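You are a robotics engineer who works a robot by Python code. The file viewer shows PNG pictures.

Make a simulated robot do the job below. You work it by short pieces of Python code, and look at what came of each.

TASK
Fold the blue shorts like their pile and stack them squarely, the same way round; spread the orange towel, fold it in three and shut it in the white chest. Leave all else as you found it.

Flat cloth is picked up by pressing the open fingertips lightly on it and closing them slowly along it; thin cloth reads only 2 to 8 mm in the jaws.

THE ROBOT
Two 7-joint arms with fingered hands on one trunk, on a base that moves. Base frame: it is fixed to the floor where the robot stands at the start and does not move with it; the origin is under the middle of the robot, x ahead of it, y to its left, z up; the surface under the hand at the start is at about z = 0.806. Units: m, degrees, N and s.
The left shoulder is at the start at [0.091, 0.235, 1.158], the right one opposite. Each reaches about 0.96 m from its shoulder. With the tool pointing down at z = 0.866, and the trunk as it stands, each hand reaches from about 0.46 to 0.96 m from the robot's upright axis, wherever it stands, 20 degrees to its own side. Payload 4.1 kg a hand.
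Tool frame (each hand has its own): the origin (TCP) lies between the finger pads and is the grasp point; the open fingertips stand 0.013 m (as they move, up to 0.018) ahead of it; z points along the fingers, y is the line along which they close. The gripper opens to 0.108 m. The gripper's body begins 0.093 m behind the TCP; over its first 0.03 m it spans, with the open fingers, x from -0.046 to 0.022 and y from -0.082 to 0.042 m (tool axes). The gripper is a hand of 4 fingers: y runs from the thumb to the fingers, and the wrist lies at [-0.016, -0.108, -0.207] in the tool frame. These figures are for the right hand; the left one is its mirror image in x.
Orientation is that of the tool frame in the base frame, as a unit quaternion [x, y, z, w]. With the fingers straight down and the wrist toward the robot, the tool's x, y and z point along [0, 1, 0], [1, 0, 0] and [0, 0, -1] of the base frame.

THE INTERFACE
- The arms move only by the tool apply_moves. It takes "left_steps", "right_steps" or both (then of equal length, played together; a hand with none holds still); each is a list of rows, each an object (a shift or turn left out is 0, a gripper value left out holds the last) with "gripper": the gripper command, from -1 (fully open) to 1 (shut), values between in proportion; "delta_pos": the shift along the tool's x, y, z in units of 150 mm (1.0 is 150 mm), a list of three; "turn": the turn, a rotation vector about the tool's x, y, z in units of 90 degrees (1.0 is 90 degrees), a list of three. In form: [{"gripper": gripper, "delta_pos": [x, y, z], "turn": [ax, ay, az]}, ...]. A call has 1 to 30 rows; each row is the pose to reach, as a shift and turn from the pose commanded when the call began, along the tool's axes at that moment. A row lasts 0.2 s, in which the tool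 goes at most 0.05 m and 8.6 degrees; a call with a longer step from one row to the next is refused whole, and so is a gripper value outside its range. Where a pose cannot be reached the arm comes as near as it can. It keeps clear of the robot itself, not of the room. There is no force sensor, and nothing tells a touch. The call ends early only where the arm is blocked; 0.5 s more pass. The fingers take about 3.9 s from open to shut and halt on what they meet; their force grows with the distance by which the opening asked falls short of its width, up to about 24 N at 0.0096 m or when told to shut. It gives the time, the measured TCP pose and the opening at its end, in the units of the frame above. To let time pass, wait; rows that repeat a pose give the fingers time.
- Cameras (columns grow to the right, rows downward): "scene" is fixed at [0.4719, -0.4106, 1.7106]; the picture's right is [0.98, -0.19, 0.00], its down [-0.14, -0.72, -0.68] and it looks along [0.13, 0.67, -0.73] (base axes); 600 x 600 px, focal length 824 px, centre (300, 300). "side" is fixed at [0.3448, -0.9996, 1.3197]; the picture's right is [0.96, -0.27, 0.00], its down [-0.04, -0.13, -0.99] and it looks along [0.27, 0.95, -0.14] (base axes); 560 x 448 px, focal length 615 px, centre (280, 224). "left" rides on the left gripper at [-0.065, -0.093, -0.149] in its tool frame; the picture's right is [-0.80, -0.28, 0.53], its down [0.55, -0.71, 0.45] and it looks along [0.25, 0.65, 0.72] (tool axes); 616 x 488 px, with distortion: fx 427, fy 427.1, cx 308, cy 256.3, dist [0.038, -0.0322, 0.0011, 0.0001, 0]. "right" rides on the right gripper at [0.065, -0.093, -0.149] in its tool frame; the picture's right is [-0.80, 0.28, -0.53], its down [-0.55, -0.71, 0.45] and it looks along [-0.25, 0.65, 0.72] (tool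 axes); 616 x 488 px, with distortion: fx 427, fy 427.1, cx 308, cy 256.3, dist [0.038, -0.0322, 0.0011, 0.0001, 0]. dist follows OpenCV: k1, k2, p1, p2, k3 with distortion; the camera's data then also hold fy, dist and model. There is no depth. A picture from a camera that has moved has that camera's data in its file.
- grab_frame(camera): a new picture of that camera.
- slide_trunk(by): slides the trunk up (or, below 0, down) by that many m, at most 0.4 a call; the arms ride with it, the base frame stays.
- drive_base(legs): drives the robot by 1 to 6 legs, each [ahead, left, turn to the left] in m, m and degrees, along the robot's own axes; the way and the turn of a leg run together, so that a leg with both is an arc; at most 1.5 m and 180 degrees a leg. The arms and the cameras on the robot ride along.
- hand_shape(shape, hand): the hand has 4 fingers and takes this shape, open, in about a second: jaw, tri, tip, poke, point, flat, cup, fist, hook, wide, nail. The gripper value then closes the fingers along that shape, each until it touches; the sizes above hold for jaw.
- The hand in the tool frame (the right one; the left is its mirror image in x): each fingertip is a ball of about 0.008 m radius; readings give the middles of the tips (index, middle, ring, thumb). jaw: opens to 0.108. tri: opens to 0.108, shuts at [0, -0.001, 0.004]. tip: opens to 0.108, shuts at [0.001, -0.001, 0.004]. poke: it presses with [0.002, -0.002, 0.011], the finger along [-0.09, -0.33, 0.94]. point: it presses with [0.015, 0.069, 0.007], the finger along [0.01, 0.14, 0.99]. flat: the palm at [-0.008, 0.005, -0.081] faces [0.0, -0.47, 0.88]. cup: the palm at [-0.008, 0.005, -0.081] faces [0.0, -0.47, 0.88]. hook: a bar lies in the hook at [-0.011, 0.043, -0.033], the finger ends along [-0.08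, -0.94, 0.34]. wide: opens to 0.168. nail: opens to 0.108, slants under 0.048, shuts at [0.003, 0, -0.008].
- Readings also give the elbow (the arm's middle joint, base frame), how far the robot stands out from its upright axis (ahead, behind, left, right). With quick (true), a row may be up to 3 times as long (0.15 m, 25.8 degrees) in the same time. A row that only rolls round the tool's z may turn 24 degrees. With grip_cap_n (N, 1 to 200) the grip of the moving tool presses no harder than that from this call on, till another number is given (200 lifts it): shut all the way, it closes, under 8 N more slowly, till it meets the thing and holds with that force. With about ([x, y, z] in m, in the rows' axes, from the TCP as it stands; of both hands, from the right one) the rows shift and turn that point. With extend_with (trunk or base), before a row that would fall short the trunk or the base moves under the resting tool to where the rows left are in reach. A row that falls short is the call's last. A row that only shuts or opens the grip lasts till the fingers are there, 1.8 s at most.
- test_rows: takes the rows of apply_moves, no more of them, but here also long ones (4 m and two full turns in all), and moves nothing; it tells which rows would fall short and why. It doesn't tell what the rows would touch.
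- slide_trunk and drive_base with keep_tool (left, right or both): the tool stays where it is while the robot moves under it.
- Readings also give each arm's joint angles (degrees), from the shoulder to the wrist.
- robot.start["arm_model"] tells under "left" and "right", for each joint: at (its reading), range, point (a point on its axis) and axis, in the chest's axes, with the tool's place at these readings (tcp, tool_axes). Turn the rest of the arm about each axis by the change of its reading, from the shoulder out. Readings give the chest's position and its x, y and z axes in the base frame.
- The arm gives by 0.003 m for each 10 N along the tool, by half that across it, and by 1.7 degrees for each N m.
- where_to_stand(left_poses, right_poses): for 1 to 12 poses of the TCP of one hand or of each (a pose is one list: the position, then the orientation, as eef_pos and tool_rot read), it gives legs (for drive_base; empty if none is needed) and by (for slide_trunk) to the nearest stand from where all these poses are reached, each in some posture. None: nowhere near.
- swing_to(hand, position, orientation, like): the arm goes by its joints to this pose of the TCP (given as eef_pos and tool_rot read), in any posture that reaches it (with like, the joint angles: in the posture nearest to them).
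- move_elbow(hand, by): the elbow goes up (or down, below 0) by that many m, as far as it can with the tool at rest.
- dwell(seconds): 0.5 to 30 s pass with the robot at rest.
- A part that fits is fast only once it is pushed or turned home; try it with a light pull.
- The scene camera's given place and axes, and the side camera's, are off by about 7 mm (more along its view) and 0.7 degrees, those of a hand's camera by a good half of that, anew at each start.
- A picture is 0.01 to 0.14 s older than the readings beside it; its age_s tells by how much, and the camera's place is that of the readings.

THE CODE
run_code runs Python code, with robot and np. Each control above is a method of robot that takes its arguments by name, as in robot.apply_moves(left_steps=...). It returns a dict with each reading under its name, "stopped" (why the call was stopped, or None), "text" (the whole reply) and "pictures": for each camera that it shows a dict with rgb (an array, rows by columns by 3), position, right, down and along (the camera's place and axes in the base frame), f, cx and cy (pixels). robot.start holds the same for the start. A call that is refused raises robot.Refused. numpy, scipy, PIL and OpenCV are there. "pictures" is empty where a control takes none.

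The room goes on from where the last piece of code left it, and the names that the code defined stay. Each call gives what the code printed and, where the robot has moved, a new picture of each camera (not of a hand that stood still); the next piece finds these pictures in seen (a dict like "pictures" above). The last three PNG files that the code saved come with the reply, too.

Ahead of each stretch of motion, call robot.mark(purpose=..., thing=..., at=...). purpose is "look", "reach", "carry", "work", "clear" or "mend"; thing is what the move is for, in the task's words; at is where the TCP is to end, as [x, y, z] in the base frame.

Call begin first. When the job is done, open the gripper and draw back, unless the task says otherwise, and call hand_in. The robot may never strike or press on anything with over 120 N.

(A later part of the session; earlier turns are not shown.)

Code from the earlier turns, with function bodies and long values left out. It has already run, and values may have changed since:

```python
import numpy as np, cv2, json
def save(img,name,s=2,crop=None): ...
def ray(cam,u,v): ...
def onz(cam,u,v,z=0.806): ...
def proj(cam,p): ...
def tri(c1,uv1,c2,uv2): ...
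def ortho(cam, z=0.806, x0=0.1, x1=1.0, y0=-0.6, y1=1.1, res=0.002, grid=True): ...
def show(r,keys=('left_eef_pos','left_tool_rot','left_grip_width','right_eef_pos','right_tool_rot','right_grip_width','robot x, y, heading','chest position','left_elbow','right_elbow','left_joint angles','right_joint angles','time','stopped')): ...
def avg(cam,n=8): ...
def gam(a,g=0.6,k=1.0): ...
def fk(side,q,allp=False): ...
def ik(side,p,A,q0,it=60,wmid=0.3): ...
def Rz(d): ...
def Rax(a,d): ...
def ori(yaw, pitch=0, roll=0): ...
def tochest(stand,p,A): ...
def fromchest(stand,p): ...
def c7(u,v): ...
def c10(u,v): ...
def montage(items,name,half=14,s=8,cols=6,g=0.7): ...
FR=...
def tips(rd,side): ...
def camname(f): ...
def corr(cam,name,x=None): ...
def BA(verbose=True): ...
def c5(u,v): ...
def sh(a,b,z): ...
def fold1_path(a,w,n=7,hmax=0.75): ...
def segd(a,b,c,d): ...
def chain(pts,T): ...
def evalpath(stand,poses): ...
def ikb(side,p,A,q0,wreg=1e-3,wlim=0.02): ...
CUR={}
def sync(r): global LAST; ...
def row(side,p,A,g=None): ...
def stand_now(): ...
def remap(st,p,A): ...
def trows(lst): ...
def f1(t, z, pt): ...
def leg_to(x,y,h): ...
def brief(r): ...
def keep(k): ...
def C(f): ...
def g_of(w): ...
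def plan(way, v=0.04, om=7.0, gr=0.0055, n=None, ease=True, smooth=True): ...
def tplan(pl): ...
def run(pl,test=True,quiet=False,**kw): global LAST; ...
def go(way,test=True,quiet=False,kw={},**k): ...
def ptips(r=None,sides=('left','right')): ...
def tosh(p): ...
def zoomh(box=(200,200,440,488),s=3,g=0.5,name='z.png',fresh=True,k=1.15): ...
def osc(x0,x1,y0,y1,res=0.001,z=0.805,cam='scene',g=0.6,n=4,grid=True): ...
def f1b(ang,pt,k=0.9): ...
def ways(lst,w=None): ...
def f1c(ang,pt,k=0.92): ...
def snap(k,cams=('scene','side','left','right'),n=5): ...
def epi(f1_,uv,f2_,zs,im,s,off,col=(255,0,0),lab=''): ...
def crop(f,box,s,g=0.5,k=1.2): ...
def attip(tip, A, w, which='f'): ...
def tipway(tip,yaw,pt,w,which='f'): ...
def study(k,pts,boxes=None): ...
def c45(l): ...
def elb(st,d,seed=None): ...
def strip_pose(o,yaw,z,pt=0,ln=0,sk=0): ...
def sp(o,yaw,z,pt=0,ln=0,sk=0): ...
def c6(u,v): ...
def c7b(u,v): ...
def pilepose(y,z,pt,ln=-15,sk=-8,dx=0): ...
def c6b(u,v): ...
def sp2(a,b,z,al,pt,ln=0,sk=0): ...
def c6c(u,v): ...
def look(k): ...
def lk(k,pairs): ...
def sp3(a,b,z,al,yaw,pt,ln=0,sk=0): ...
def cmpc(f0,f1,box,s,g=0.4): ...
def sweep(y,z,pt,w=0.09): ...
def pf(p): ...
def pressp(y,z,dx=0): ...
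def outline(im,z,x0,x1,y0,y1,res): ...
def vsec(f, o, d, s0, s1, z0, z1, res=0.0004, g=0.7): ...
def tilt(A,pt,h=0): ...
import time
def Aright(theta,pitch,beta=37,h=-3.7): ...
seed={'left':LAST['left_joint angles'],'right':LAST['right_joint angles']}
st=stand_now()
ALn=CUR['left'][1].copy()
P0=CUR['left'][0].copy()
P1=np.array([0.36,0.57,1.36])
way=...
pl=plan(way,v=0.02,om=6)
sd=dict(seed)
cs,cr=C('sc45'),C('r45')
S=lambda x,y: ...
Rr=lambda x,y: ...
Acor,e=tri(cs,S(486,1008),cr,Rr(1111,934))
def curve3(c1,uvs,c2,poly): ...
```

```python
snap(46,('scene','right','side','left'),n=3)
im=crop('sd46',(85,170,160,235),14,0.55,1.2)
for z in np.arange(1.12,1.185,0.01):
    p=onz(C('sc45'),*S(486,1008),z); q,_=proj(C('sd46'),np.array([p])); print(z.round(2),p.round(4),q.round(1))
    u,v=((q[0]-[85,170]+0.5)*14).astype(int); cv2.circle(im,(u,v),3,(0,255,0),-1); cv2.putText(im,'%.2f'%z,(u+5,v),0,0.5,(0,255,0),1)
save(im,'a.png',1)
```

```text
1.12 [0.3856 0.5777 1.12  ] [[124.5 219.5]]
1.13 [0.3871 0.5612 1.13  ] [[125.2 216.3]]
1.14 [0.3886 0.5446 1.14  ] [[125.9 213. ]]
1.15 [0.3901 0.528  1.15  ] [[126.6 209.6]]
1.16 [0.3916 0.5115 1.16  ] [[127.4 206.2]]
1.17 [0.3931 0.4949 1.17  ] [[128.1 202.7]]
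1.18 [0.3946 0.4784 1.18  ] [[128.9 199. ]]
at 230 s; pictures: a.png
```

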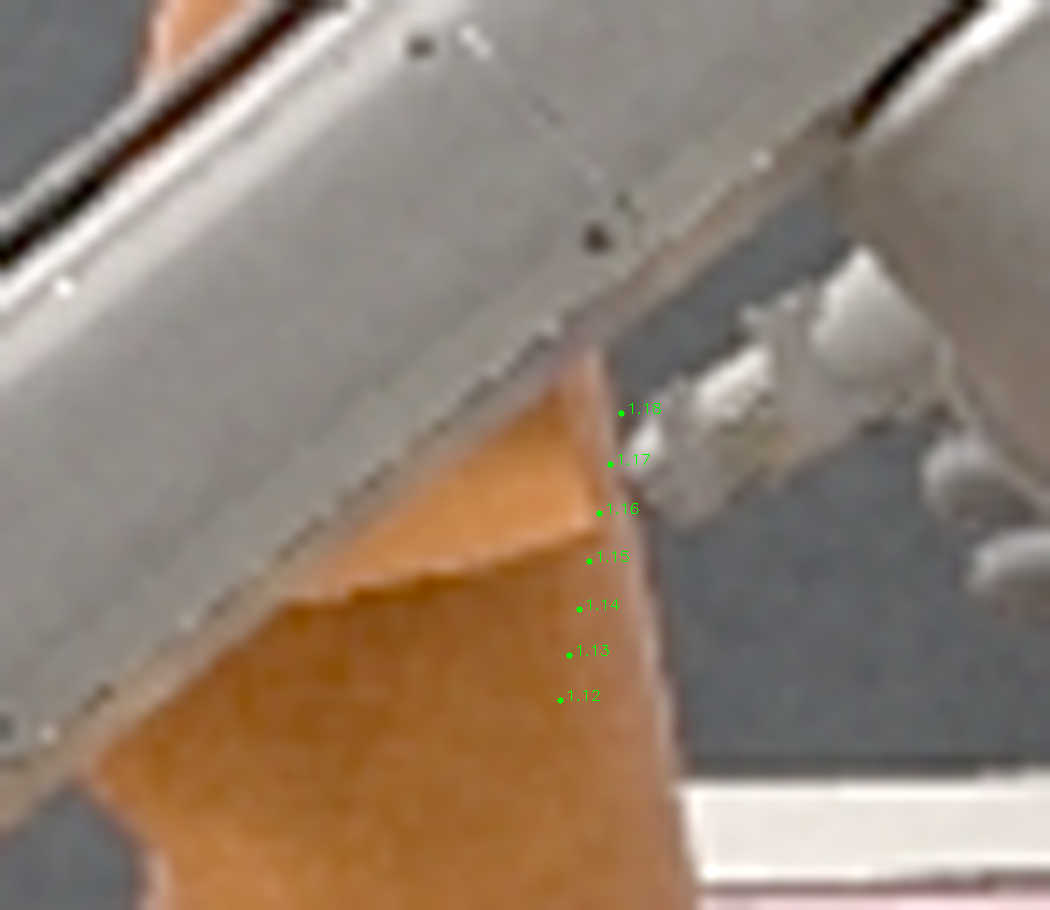

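```python
D=lambda x,y:(85+x/14-0.5,170+y/14-0.5)
cd=C('sd46')
print(tri(cd,D(597,530),cs,S(486,1008)),tri(cd,D(597,530),cr,Rr(1111,934)))
print('AD',curve3(cd,[D(520,552),D(440,574),D(360,593),D(290,605)],cs,[S(486,1008),S(420,1028),S(340,1058),S(260,1085),S(170,1098),S(100,1090)]))
print('AD',curve3(cd,[D(520,552),D(440,574),D(360,593),D(290,605)],cr,[Rr(1111,934),Rr(1060,1010),Rr(1015,1085),Rr(970,1150),Rr(920,1198)]))
T=tips(LAST,'right'); print(T.round(4)); q,_=proj(cd,T); print(((q-[85,170]+0.5)*14).round())
```

```text
(array([0.3912, 0.5168, 1.1568]), np.float64(0.0001659481564663155)) (array([0.3905, 0.5159, 1.1572]), np.float64(0.0017252321479742662))
AD [([0.3784, 0.5179, 1.1533], 0.0001, 30), ([0.3652, 0.5175, 1.1501], 0.0001, 57), ([0.352, 0.5151, 1.1476], 0.0001, 83), ([0.3405, 0.5123, 1.1464], 0.0001, 106)]
AD [([0.3785, 0.52, 1.1531], 0.0, 20), ([0.3652, 0.5212, 1.1497], 0.0001, 45), ([0.352, 0.52, 1.1471], 0.0001, 72), ([0.3404, 0.5158, 1.146], 0.0001, 99)]
[[0.4454 0.4642 1.187 ]
 [0.4494 0.4594 1.17  ]
 [0.4549 0.4529 1.1551]
 [0.4003 0.4228 1.1776]]
[[ 938.  370.]
 [ 968.  474.]
 [1008.  566.]
 [ 672.  459.]]
at 230 s; pictures: none, as the robot has not moved
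```

```python
AG=ori(52,0,76); w=0.028
def fp(f): return np.array(f)-AG@np.array([0,w/2+0.0078,0.004])
robot.mark(purpose='reach',thing='orange towel',at=[0.369,0.517,1.174])
go({'right':[(fp((0.428,0.515,1.176)),ori(48,0,75),0.032),(fp((0.408,0.533,1.173)),AG,w),(fp((0.378,0.534,1.172)),AG,w)]},v=0.015,om=4)
snap(47,('scene','right','side'),n=1)
save(np.hstack([crop('r47',(100,188,450,488),3,0.55,1.2),crop('sc47',(20,0,170,150),6,0.55,1.2)]),'a.png',1)
```

```text
rows 9
left [0.3603, 0.5707, 1.3603] w 0.0 cmd-meas [-0.0003 -0.0007 -0.0003] q [98.2, 42.4, -45.9, 65.9, 147.6, -97.3, -81.2] elb [0.22, 0.908, 1.378]
right [0.3685, 0.5149, 1.1734] w 0.0273 cmd-meas [-0.0009 -0.0005 -0.0004] q [55.3, 23.5, -7.7, 78.1, 114.0, -93.7, 28.7] elb [0.147, 0.236, 1.081]
base [-0.2469, 0.5957, -4.2] chest z 1.2428 t 232.1 stopped None
["right joints allow a turn about the tool's z of: [110.0, -60.0]"]
at 232 s; pictures: scene, right, side, a.png
```

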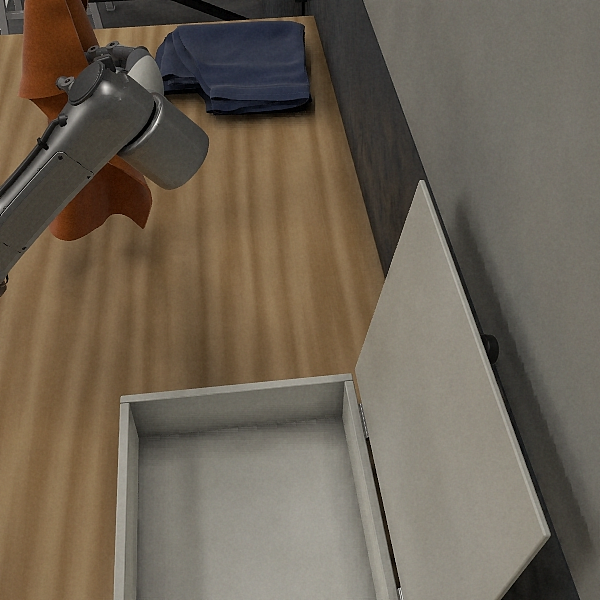

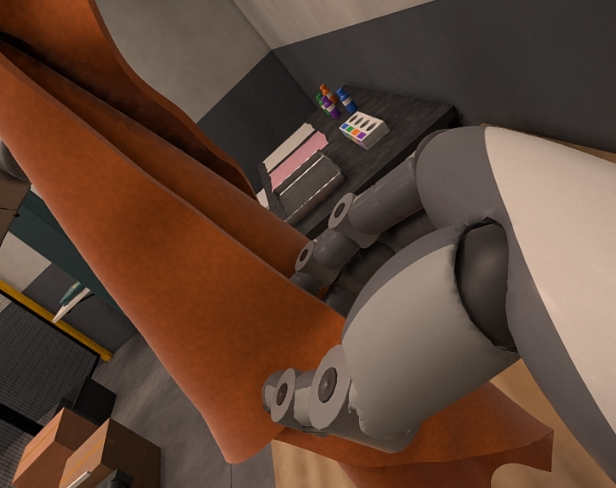

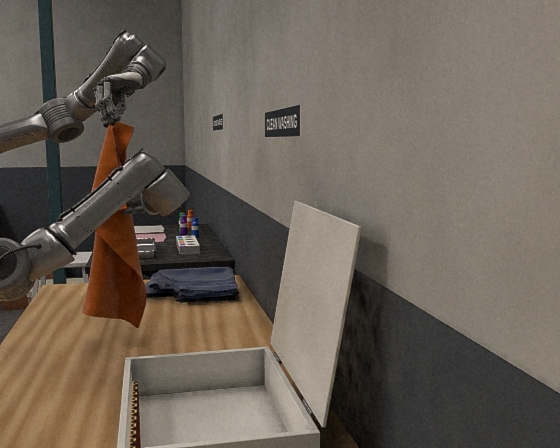

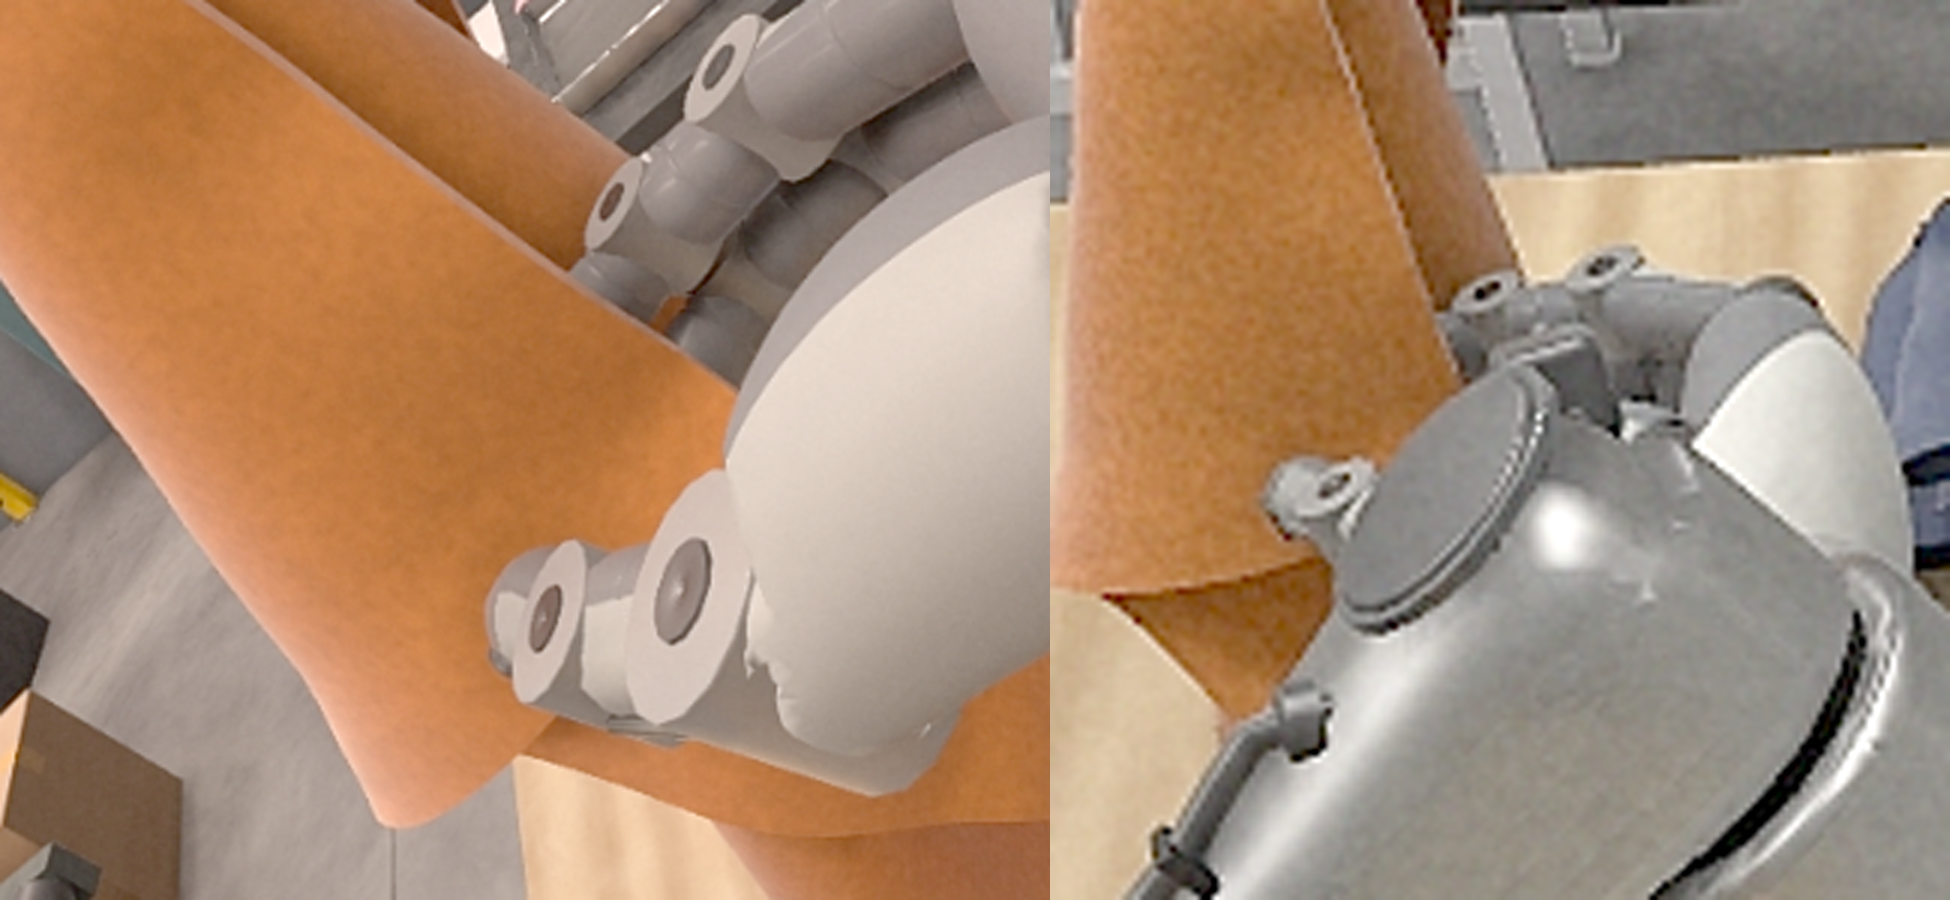

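```python
robot.mark(purpose='reach',thing='orange towel',at=[0.364,0.52,1.173])
go({'right':[((0.364,0.520,1.173),AG,0.0),(None,None,0.0)]},gr=0.005,ease=False,kw=dict(grip_cap_n=16))
ptips(sides=('right',))
snap(48,('right',),n=1)
robot.mark(purpose='work',thing='orange towel',at=[0.54,0.46,1.29])
ALs=tilt(ori(-50,0,-4),24)
way={'left':[((0.39,0.595,1.35),Rz(-70)@ALn,None),((0.46,0.63,1.325),Rz(-35)@ALn,None),((0.55,0.655,1.30),ALs,None)],
     'right':[((0.39,0.485,1.20),ori(34,4,56),None),((0.455,0.465,1.24),ori(15,12,32),None),((0.538,0.466,1.293),ori(-4,22,6),None)]}
pl=plan(way,v=0.025,om=6); print([round(float(np.linalg.norm(a[0]-b[0])),3) for a,b in zip(pl['left'],pl['right'])])
r=run(pl)
time.sleep(2.0)
snap(49,n=1)
save(np.hstack([gam(FR[f]['rgb'],0.7,1.05) for f in ('l49','r49')]),'a.png',1.4)
save(np.hstack([crop('sd49',(100,60,260,380),3,0.7,1.1),crop('sc49',(100,0,340,320),3,0.7,1.1)]),'b.png',1)
```

```text
rows 6
left [0.3603, 0.5709, 1.3604] w 0.0 cmd-meas [-0.0003 -0.0009 -0.0004] q [98.2, 42.2, -45.8, 65.5, 147.7, -97.7, -81.3] elb [0.221, 0.907, 1.378]
right [0.3645, 0.5207, 1.1735] w 0.0076 cmd-meas [-0.0005 -0.0007 -0.0005] q [54.9, 23.2, -8.0, 79.5, 113.8, -93.0, 29.4] elb [0.145, 0.237, 1.077]
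base [-0.247, 0.5957, -4.2] chest z 1.2428 t 234.6 stopped None
["right joints allow a turn about the tool's z of: [110.0, -60.0]"]
right tool [[0.0078, 0.0091, 0.0034], [-0.0102, 0.0107, 0.0026], [-0.027, 0.0069, -0.0004], [0.0015, -0.0055, 0.0012]] z [1.1803 1.163  1.1474 1.1746]
[0.193, 0.191, 0.189, 0.188, 0.187, 0.186, 0.185, 0.185, 0.186, 0.186, 0.186, 0.185, 0.185, 0.185, 0.186, 0.187, 0.189, 0.19]
rows 18
left [0.55, 0.6558, 1.3008] w 0.0 cmd-meas [ 0.     -0.0008 -0.0008] q [103.7, 58.8, -80.6, 91.9, 86.7, -44.4, 13.3] elb [0.174, 0.994, 1.411]
right [0.5384, 0.468, 1.2934] w 0.0012 cmd-meas [-0.0004 -0.002  -0.0004] q [79.0, 33.7, -41.5, 94.3, 32.9, -88.6, 61.8] elb [0.189, 0.228, 1.241]
base [-0.247, 0.5957, -4.2] chest z 1.2429 t 238.7 stopped None
["left joints allow a turn about the tool's z of: [70.0, -90.0]", "right joints allow a turn about the tool's z of: [110.0, -120.0]"]
at 241 s; pictures: scene, right, left, side, a.png, b.png
```

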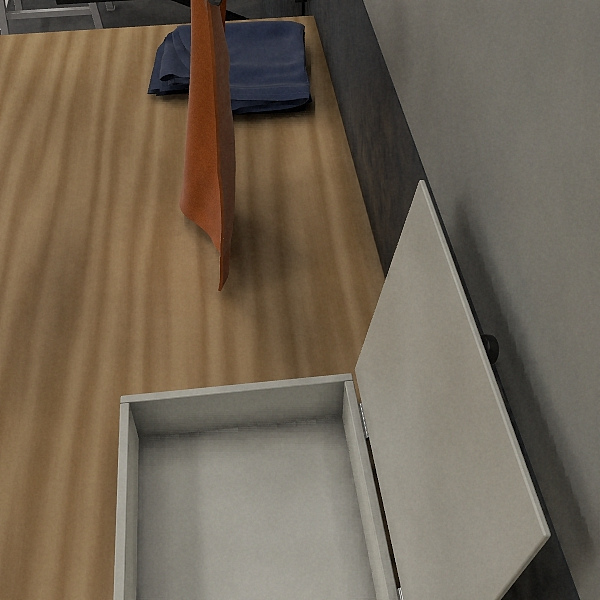

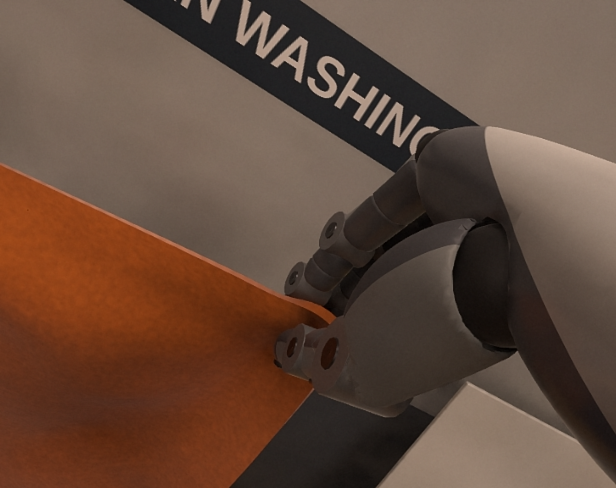

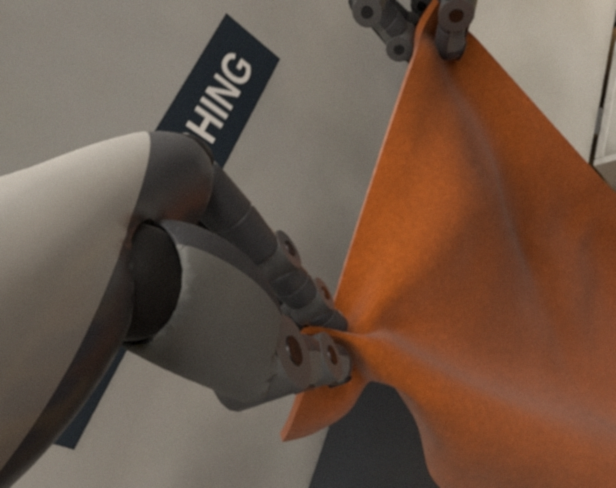

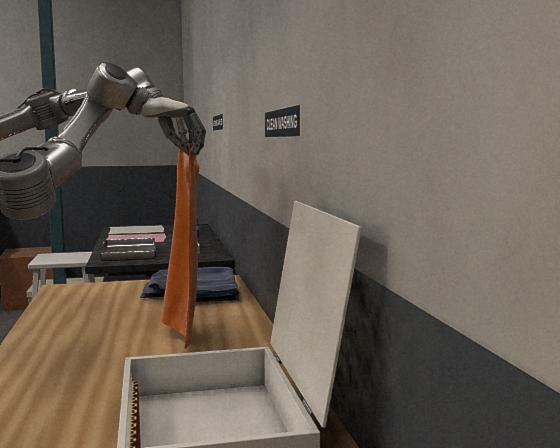

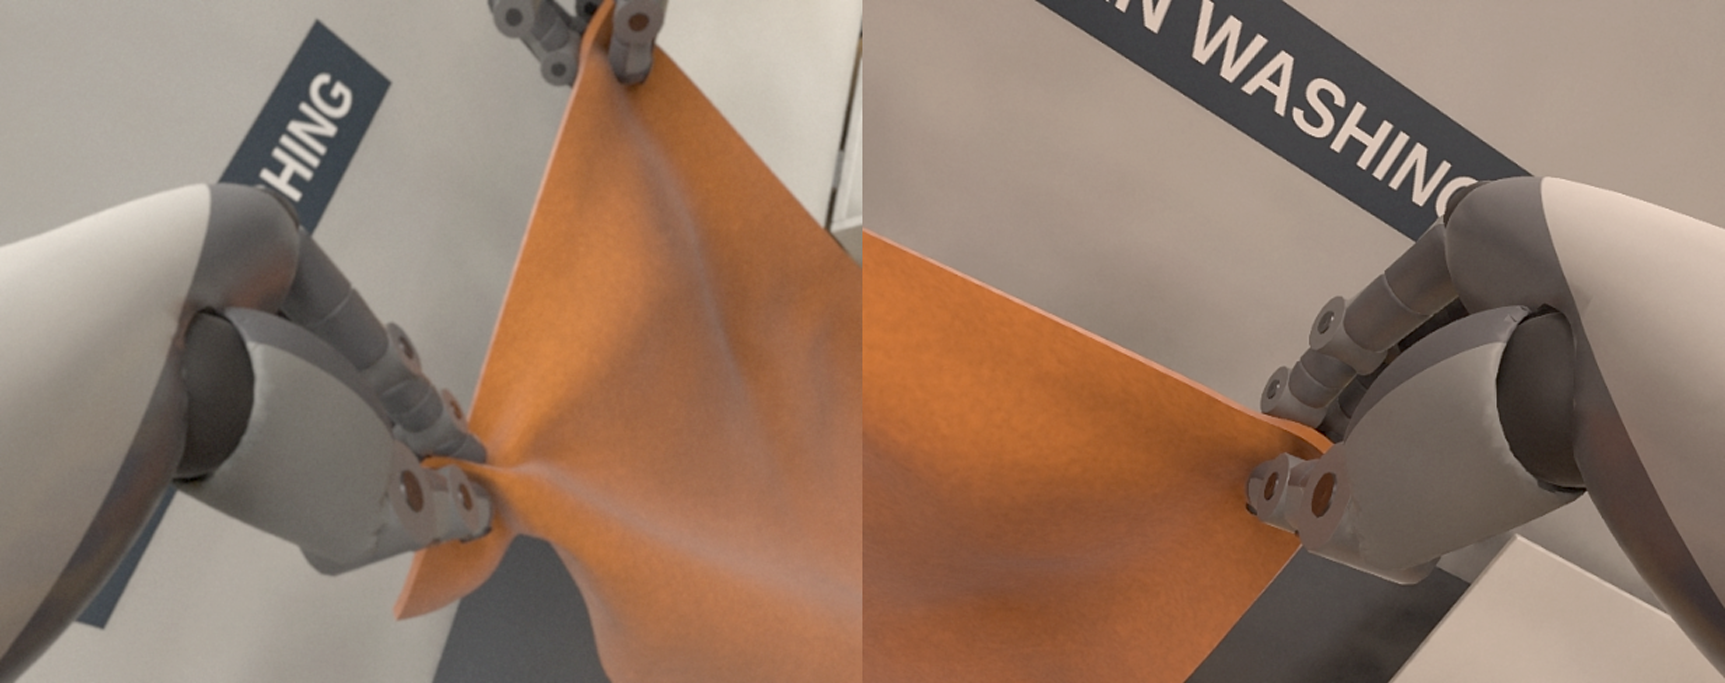

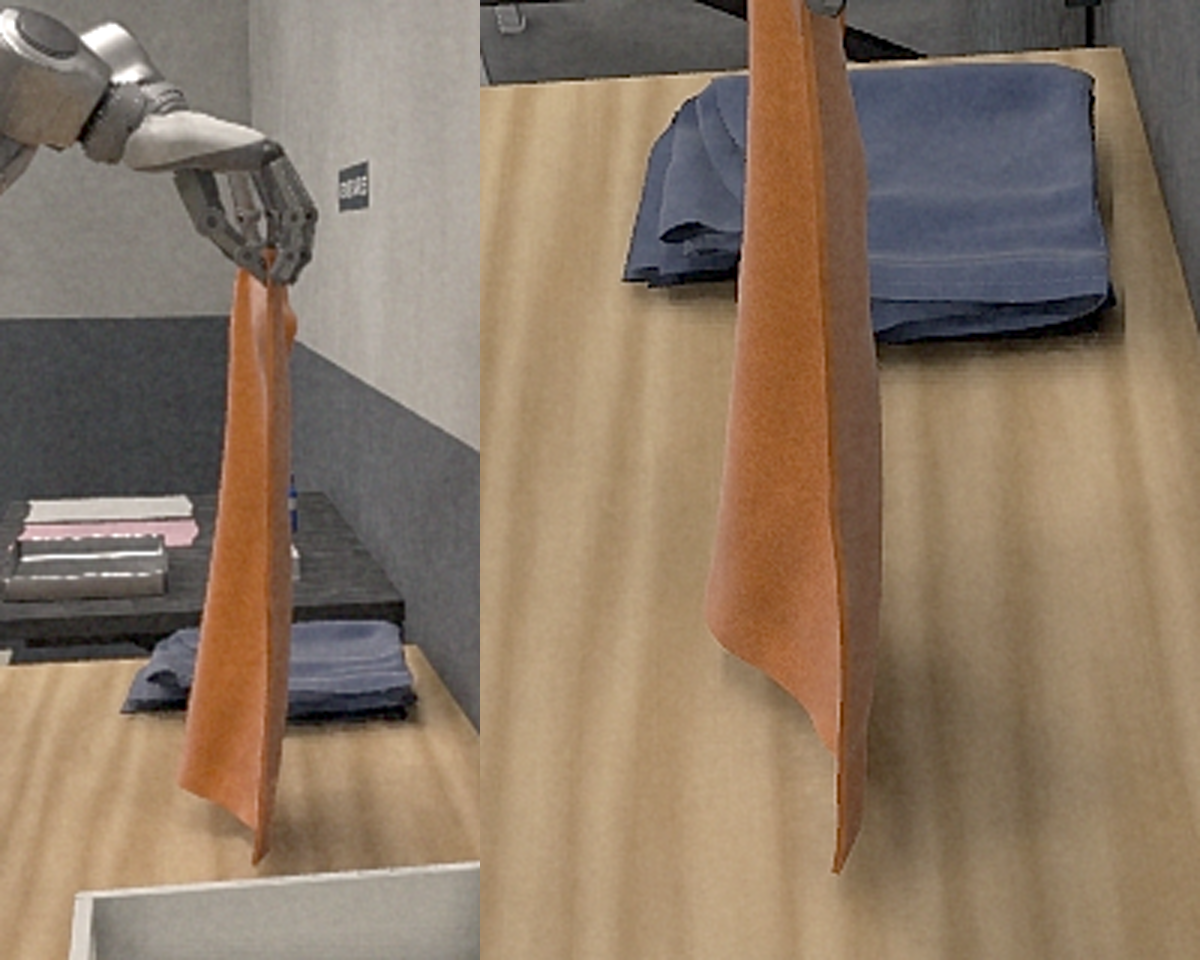

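```python
print('hem corner',tri(C('sd49'),(186,348),C('sc49'),(220,291)))
TH=-3.7; EX=Rz(TH)@np.array([1.,0,0]); EY=Rz(TH)@np.array([0,1.,0]); UP=np.array([0,0,1.])
def pair(x,z,pt,yc=0.561,sep=0.188,dz=0.005):
    c=np.array([x,yc-(x-0.544)*np.tan(np.radians(3.7)),z])
    return {'left':(c+EY*sep/2+UP*dz,tilt(ori(-50,0,-4),pt)),'right':(c-EY*sep/2,ori(-4,pt,6))}
L=[pair(0.62,1.293,28),pair(0.678,1.272,32),pair(0.665,1.238,31),pair(0.53,1.10,24),pair(0.385,0.96,20),pair(0.275,0.865,18),pair(0.245,0.838,18)]
pl=plan(ways(L),v=0.026,om=4); print(len(pl['left']),tplan(pl)[:300])
for d in L: print(elb(stand_now(),d,{'left':LAST['left_joint angles'],'right':LAST['right_joint angles']}))
```

```text
hem corner (array([0.5136, 0.4596, 0.8149]), np.float64(0.0019408255170966244))
31 every row is in reach
[('l', 0.0, 68, [101, 49, -79, 73, 90, -42, 0], [0.21, 0.94, 1.39]), ('r', 0.0, 41, [81, 31, -46, 79, 28, -74, 59], [0.2, 0.25, 1.25])]
[('l', 0.0, 54, [98, 40, -76, 57, 92, -39, -13], [0.23, 0.89, 1.36]), ('r', 0.0, 49, [82, 26, -48, 64, 24, -61, 59], [0.21, 0.28, 1.24])]
[('l', 0.0, 62, [96, 43, -80, 65, 88, -35, -5], [0.23, 0.92, 1.35]), ('r', 0.0, 50, [78, 27, -48, 69, 21, -62, 61], [0.2, 0.27, 1.22])]
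[('l', 0.0, 42, [81, 57, -79, 101, 55, -37, 30], [0.19, 1.02, 1.28]), ('r', 0.0, 36, [59, 33, -51, 102, 15, -78, 71], [0.15, 0.2, 1.11])]
[('l', 0.0, 21, [55, 59, -71, 123, 27, -47, 44], [0.14, 1.08, 1.16]), ('r', 0.0, 23, [41, 35, -59, 121, -1, -85, 80], [0.07, 0.17, 1.01])]
[('l', 0.0, 13, [36, 57, -73, 130, 7, -51, 49], [0.07, 1.1, 1.07]), ('r', 0.0, 18, [25, 34, -68, 126, -18, -85, 83], [-0.02, 0.16, 0.95])]
[('l', 0.0, 13, [30, 56, -73, 131, 0, -51, 49], [0.04, 1.1, 1.05]), ('r', 0.0, 18, [21, 34, -71, 125, -23, -84, 85], [-0.05, 0.16, 0.94])]
at 244 s; pictures: scene, side
```

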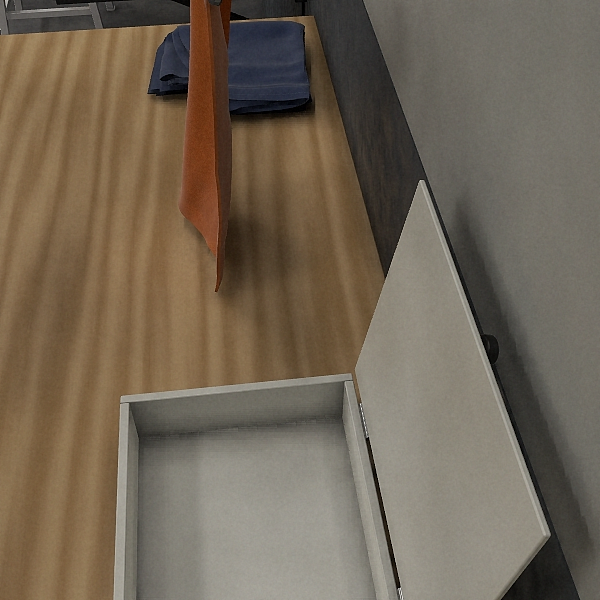

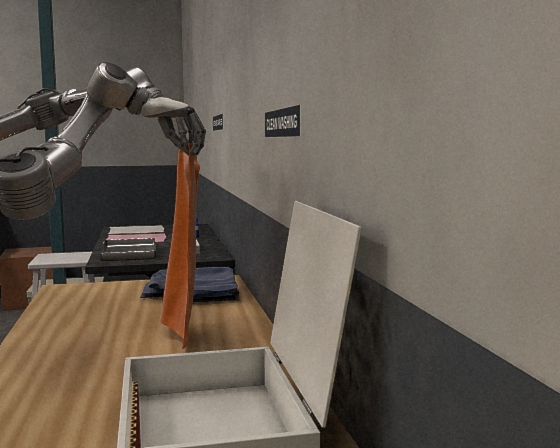

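```python
L=[pair(0.64,1.308,29),pair(0.715,1.303,34),pair(0.708,1.268,33),pair(0.55,1.11,24),pair(0.385,0.955,20),pair(0.275,0.862,18),pair(0.243,0.838,18)]
robot.mark(purpose='work',thing='orange towel',at=[0.24,0.487,0.838])
r=go(ways(L[:2]),v=0.025,om=4,quiet=True)
r=go(ways(L[2:]),v=0.028,om=4)
snap(50,n=3)
save(np.hstack([gam(FR[f]['rgb'],0.7,1.05) for f in ('l50','r50')]),'a.png',1.4)
save(gam(ortho(C('sc50'),0.805,0.12,0.80,0.35,0.85,0.0007),0.65,1.1),'b.png',1)
```

```text
rows 26
left [0.2486, 0.6751, 0.8436] w 0.0 cmd-meas [ 0.0005 -0.0008 -0.0006] q [22.5, 51.8, -63.9, 131.2, 3.8, -53.3, 39.2] elb [0.011, 1.091, 1.015]
right [0.2378, 0.4878, 0.8379] w 0.0013 cmd-meas [-0.0009 -0.0011  0.0001] q [20.8, 34.0, -70.5, 124.7, -23.6, -83.2, 84.7] elb [-0.058, 0.161, 0.937]
base [-0.2469, 0.5957, -4.2] chest z 1.2426 t 253.7 stopped None
["left joints allow a turn about the tool's z of: [290.0, -80.0]", "right joints allow a turn about the tool's z of: [70.0, -270.0]"]
at 254 s; pictures: scene, right, left, side, a.png, b.png
```

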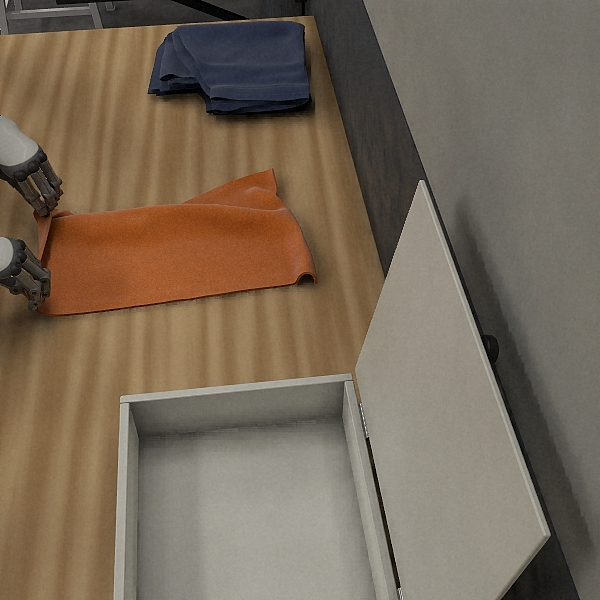

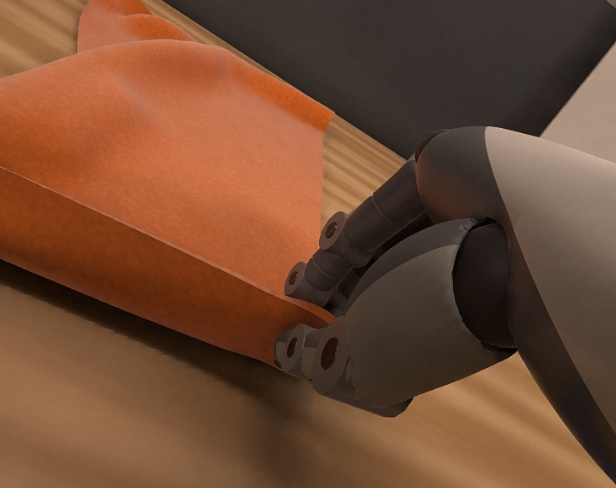

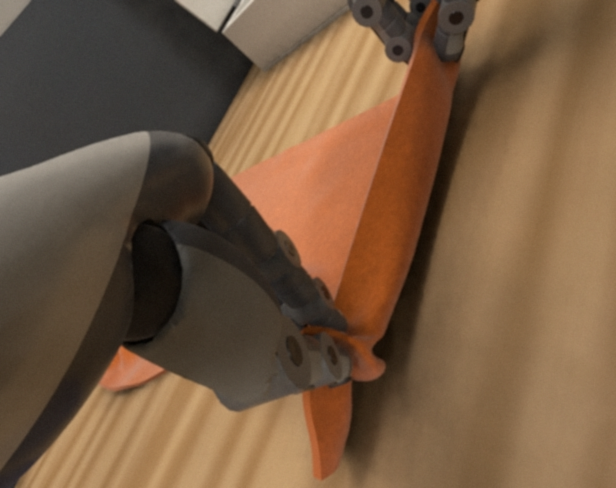

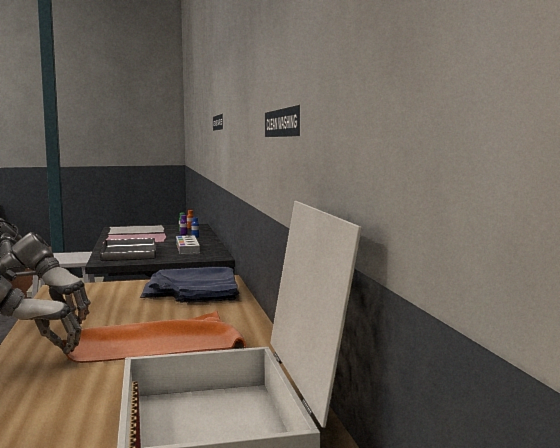

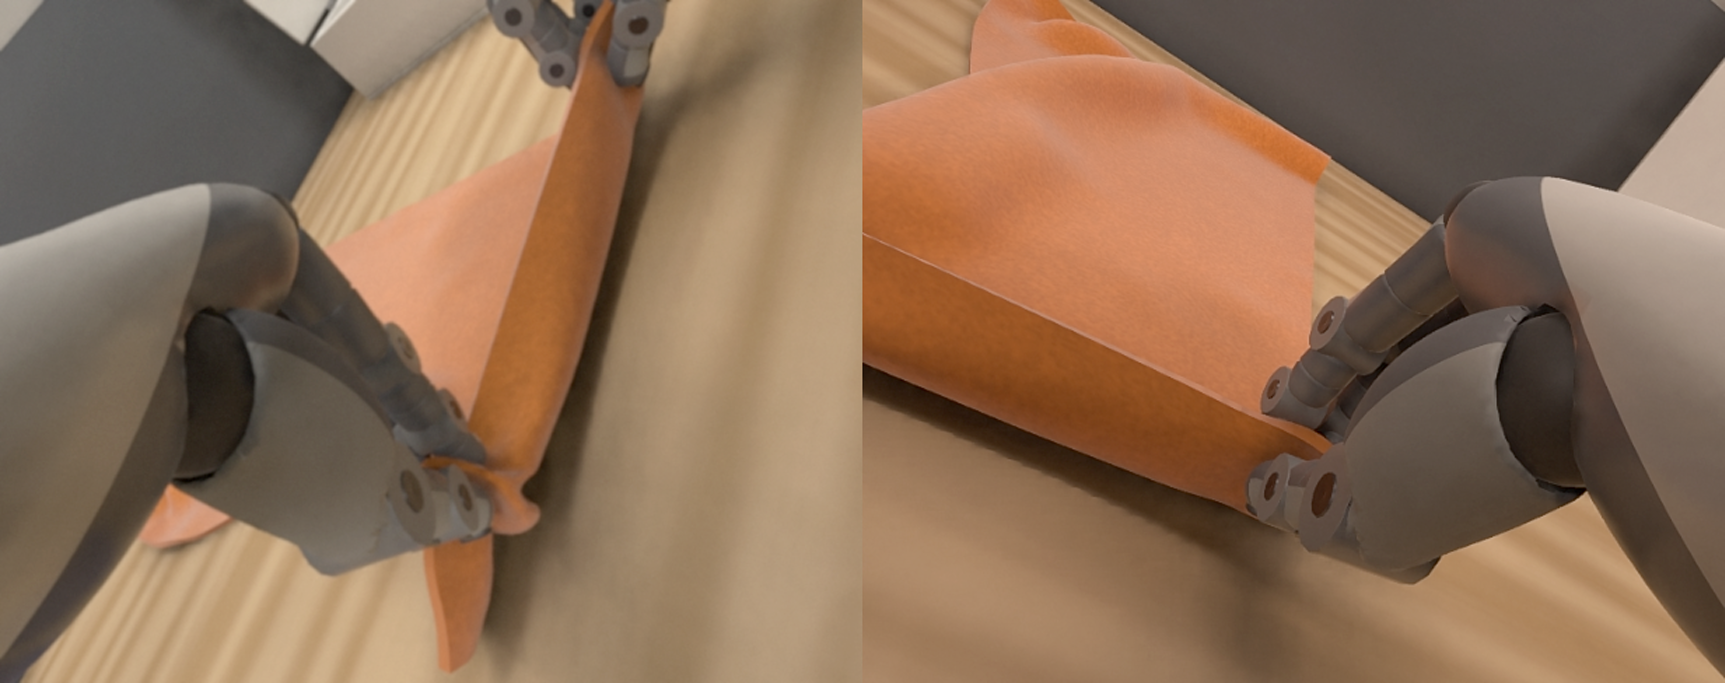

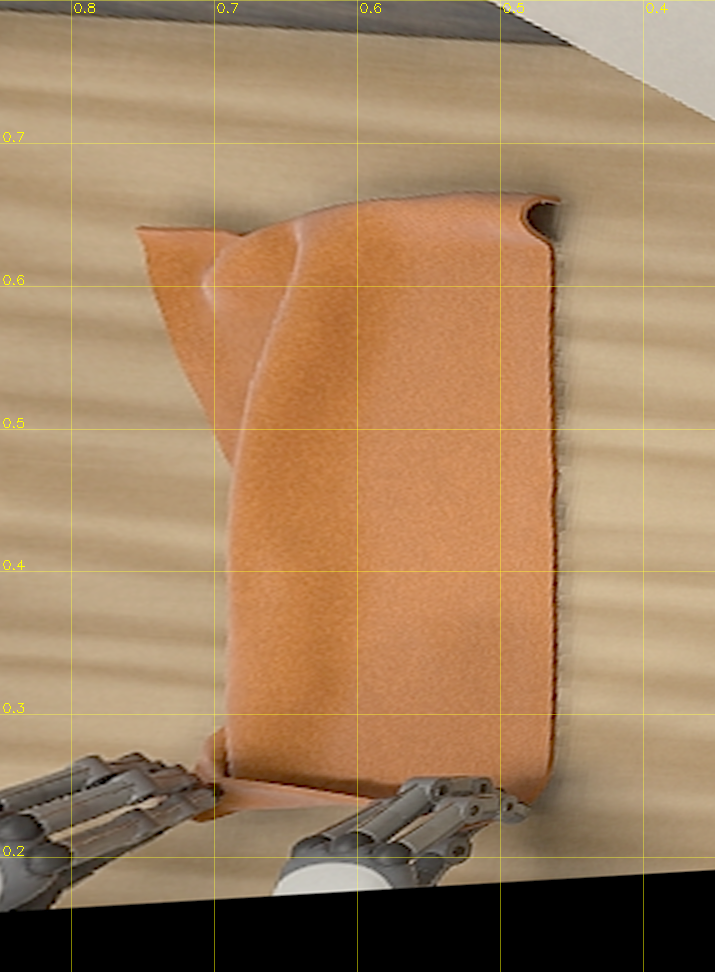

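```python
robot.mark(purpose='mend',thing='orange towel',at=[0.235,0.72,0.87])
p=CUR['left'][0].copy(); A=CUR['left'][1].copy()
go({'left':[(p+[-0.004,0.002,-0.008],A,0.0),(p+[-0.012,0.004,-0.008],A,0.028),(p+[-0.028,0.022,0.012],tilt(ori(-35,0,-5),16),0.042),((0.225,0.72,0.885),ori(-12,10,-6),0.055)]},v=0.02,om=6,gr=0.006)
time.sleep(0.5)
snap(51,n=3)
save(np.hstack([gam(FR[f]['rgb'],0.7,1.05) for f in ('l51','r51')]),'a.png',1.4)
save(np.hstack([gam(ortho(C(f),0.805,0.12,0.45,0.55,0.85,0.0005),0.65,1.1) for f in ('sc51','l51')]),'b.png',1.3)
```

```text
rows 14
left [0.2256, 0.7201, 0.8854] w 0.0526 cmd-meas [-0.0006 -0.0001 -0.0004] q [10.7, 45.2, -51.2, 141.3, -2.9, -79.0, 65.2] elb [-0.05, 1.073, 0.965]
right [0.2373, 0.4879, 0.8384] w 0.0013 cmd-meas [-0.0004 -0.0012 -0.0004] q [20.8, 34.0, -70.5, 124.9, -23.5, -83.4, 84.6] elb [-0.058, 0.161, 0.937]
base [-0.247, 0.5957, -4.2] chest z 1.2424 t 258.6 stopped None
["left joints allow a turn about the tool's z of: [320.0, -70.0]"]
at 259 s; pictures: scene, left, side, a.png, b.png
```

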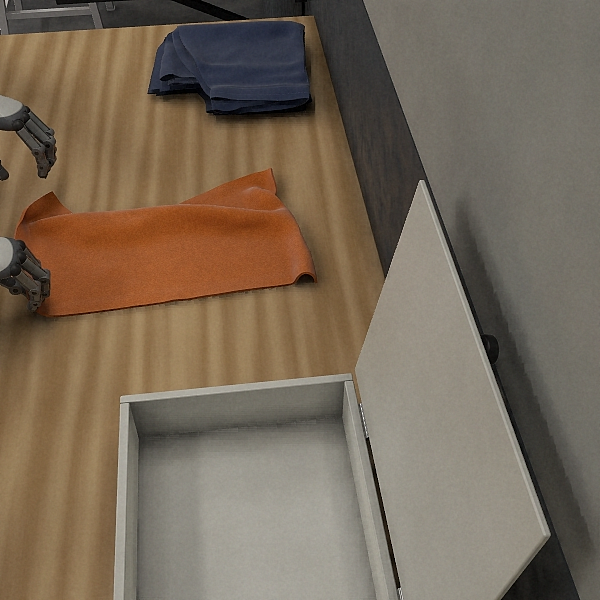

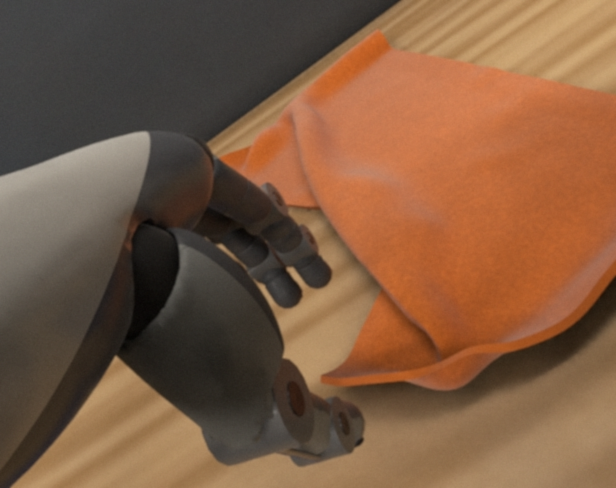

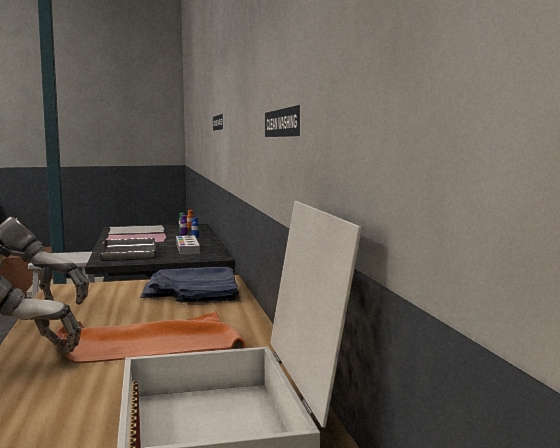

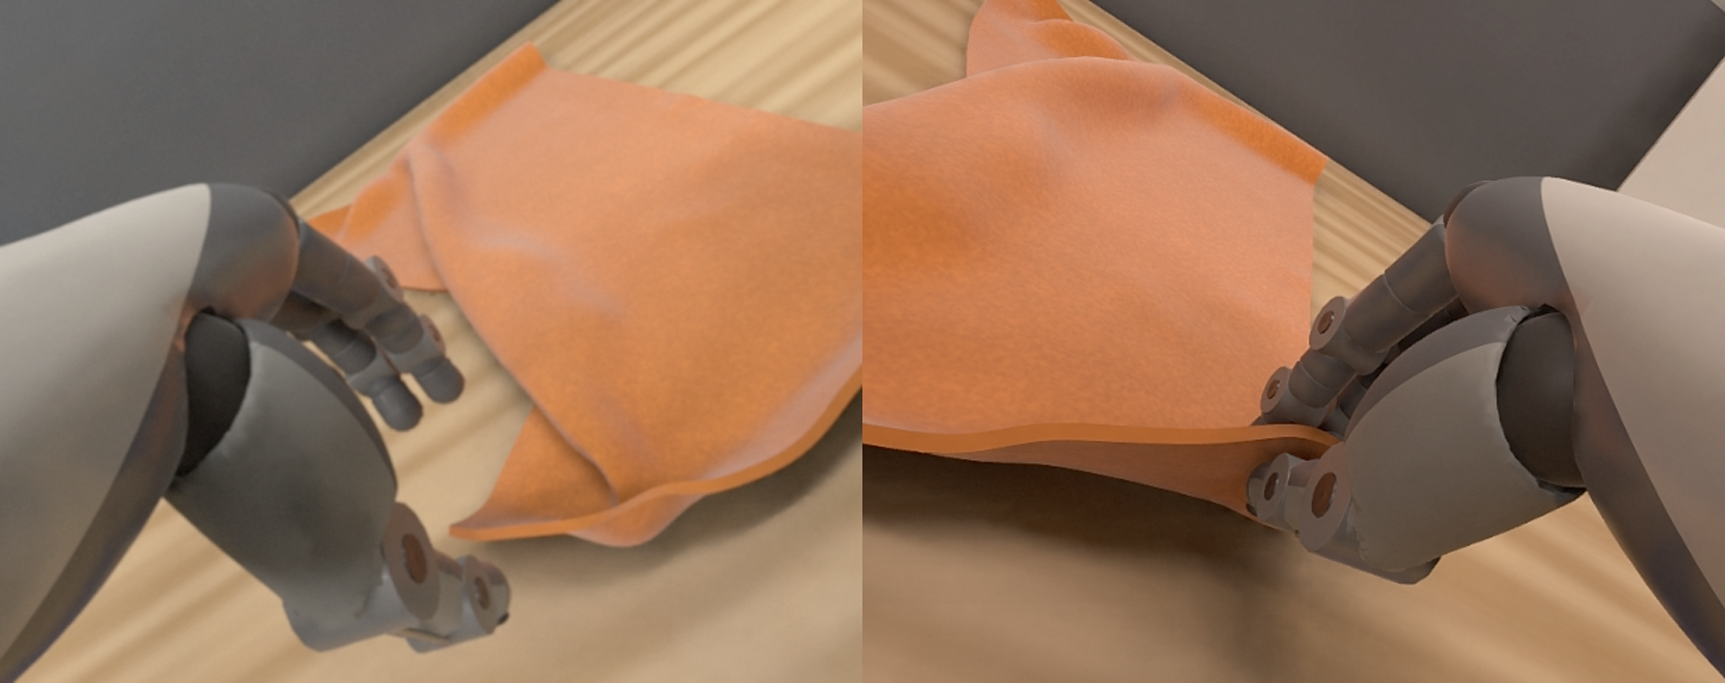

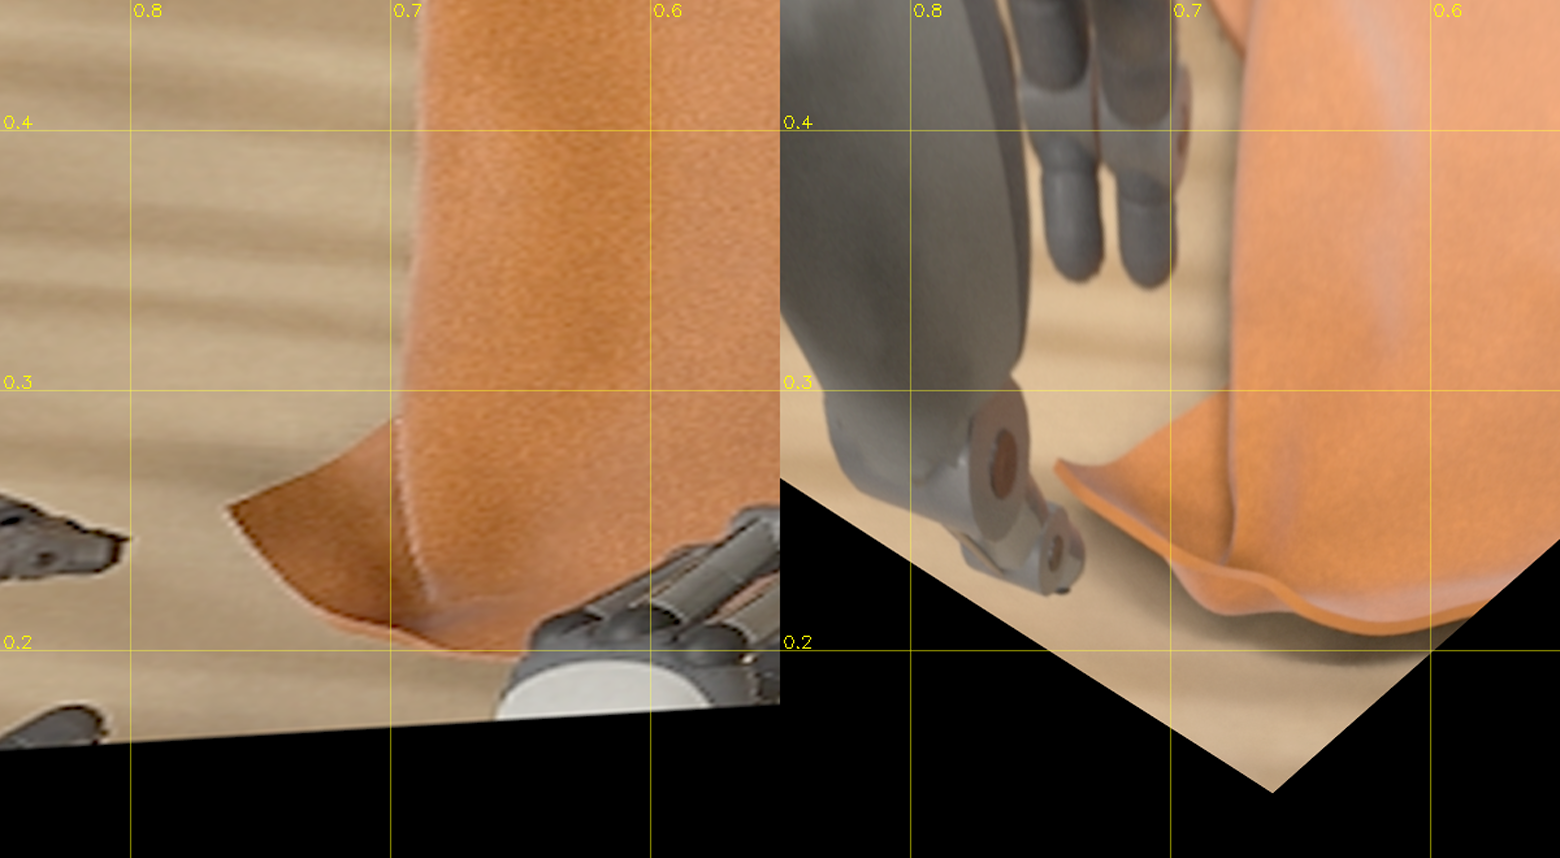

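```python
cs,cl=C('sc51'),C('l51')
im1=crop('sc51',(0,175,100,245),10,0.6,1.15); im2=crop('l51',(300,270,550,410),5,0.7,1.05)
save(np.hstack([im1,im2]),'a.png',0.85)
print('B',tri(cs,(52,191),cl,(321,378)))
polyl=[(321,378),(345,381),(380,378),(410,375),(440,362),(470,351),(505,347),(545,335)]
print(curve3(cs,[(42,197),(32,204),(25,213),(21,223)],cl,polyl))
print(curve3(cs,[(57,199),(63,206),(69,211)],cl,[(321,378),(343,364),(360,335),(381,294)]))
```

```text
B (array([0.2593, 0.7407, 0.8213]), np.float64(0.0009738074456535996))
[([0.2437, 0.7259, 0.8232], 0.0001, 33), ([0.2286, 0.7066, 0.8263], 0.0, 67), ([0.2185, 0.6838, 0.8276], 0.0, 111), ([0.2122, 0.6632, 0.8248], 0.0, 151)]
[([0.2659, 0.7311, 0.8111], 0.0, 47), ([0.275, 0.7165, 0.8063], 0.0, 104), ([0.2842, 0.7065, 0.8021], 0.0, 137)]
at 259 s; pictures: a.png
```

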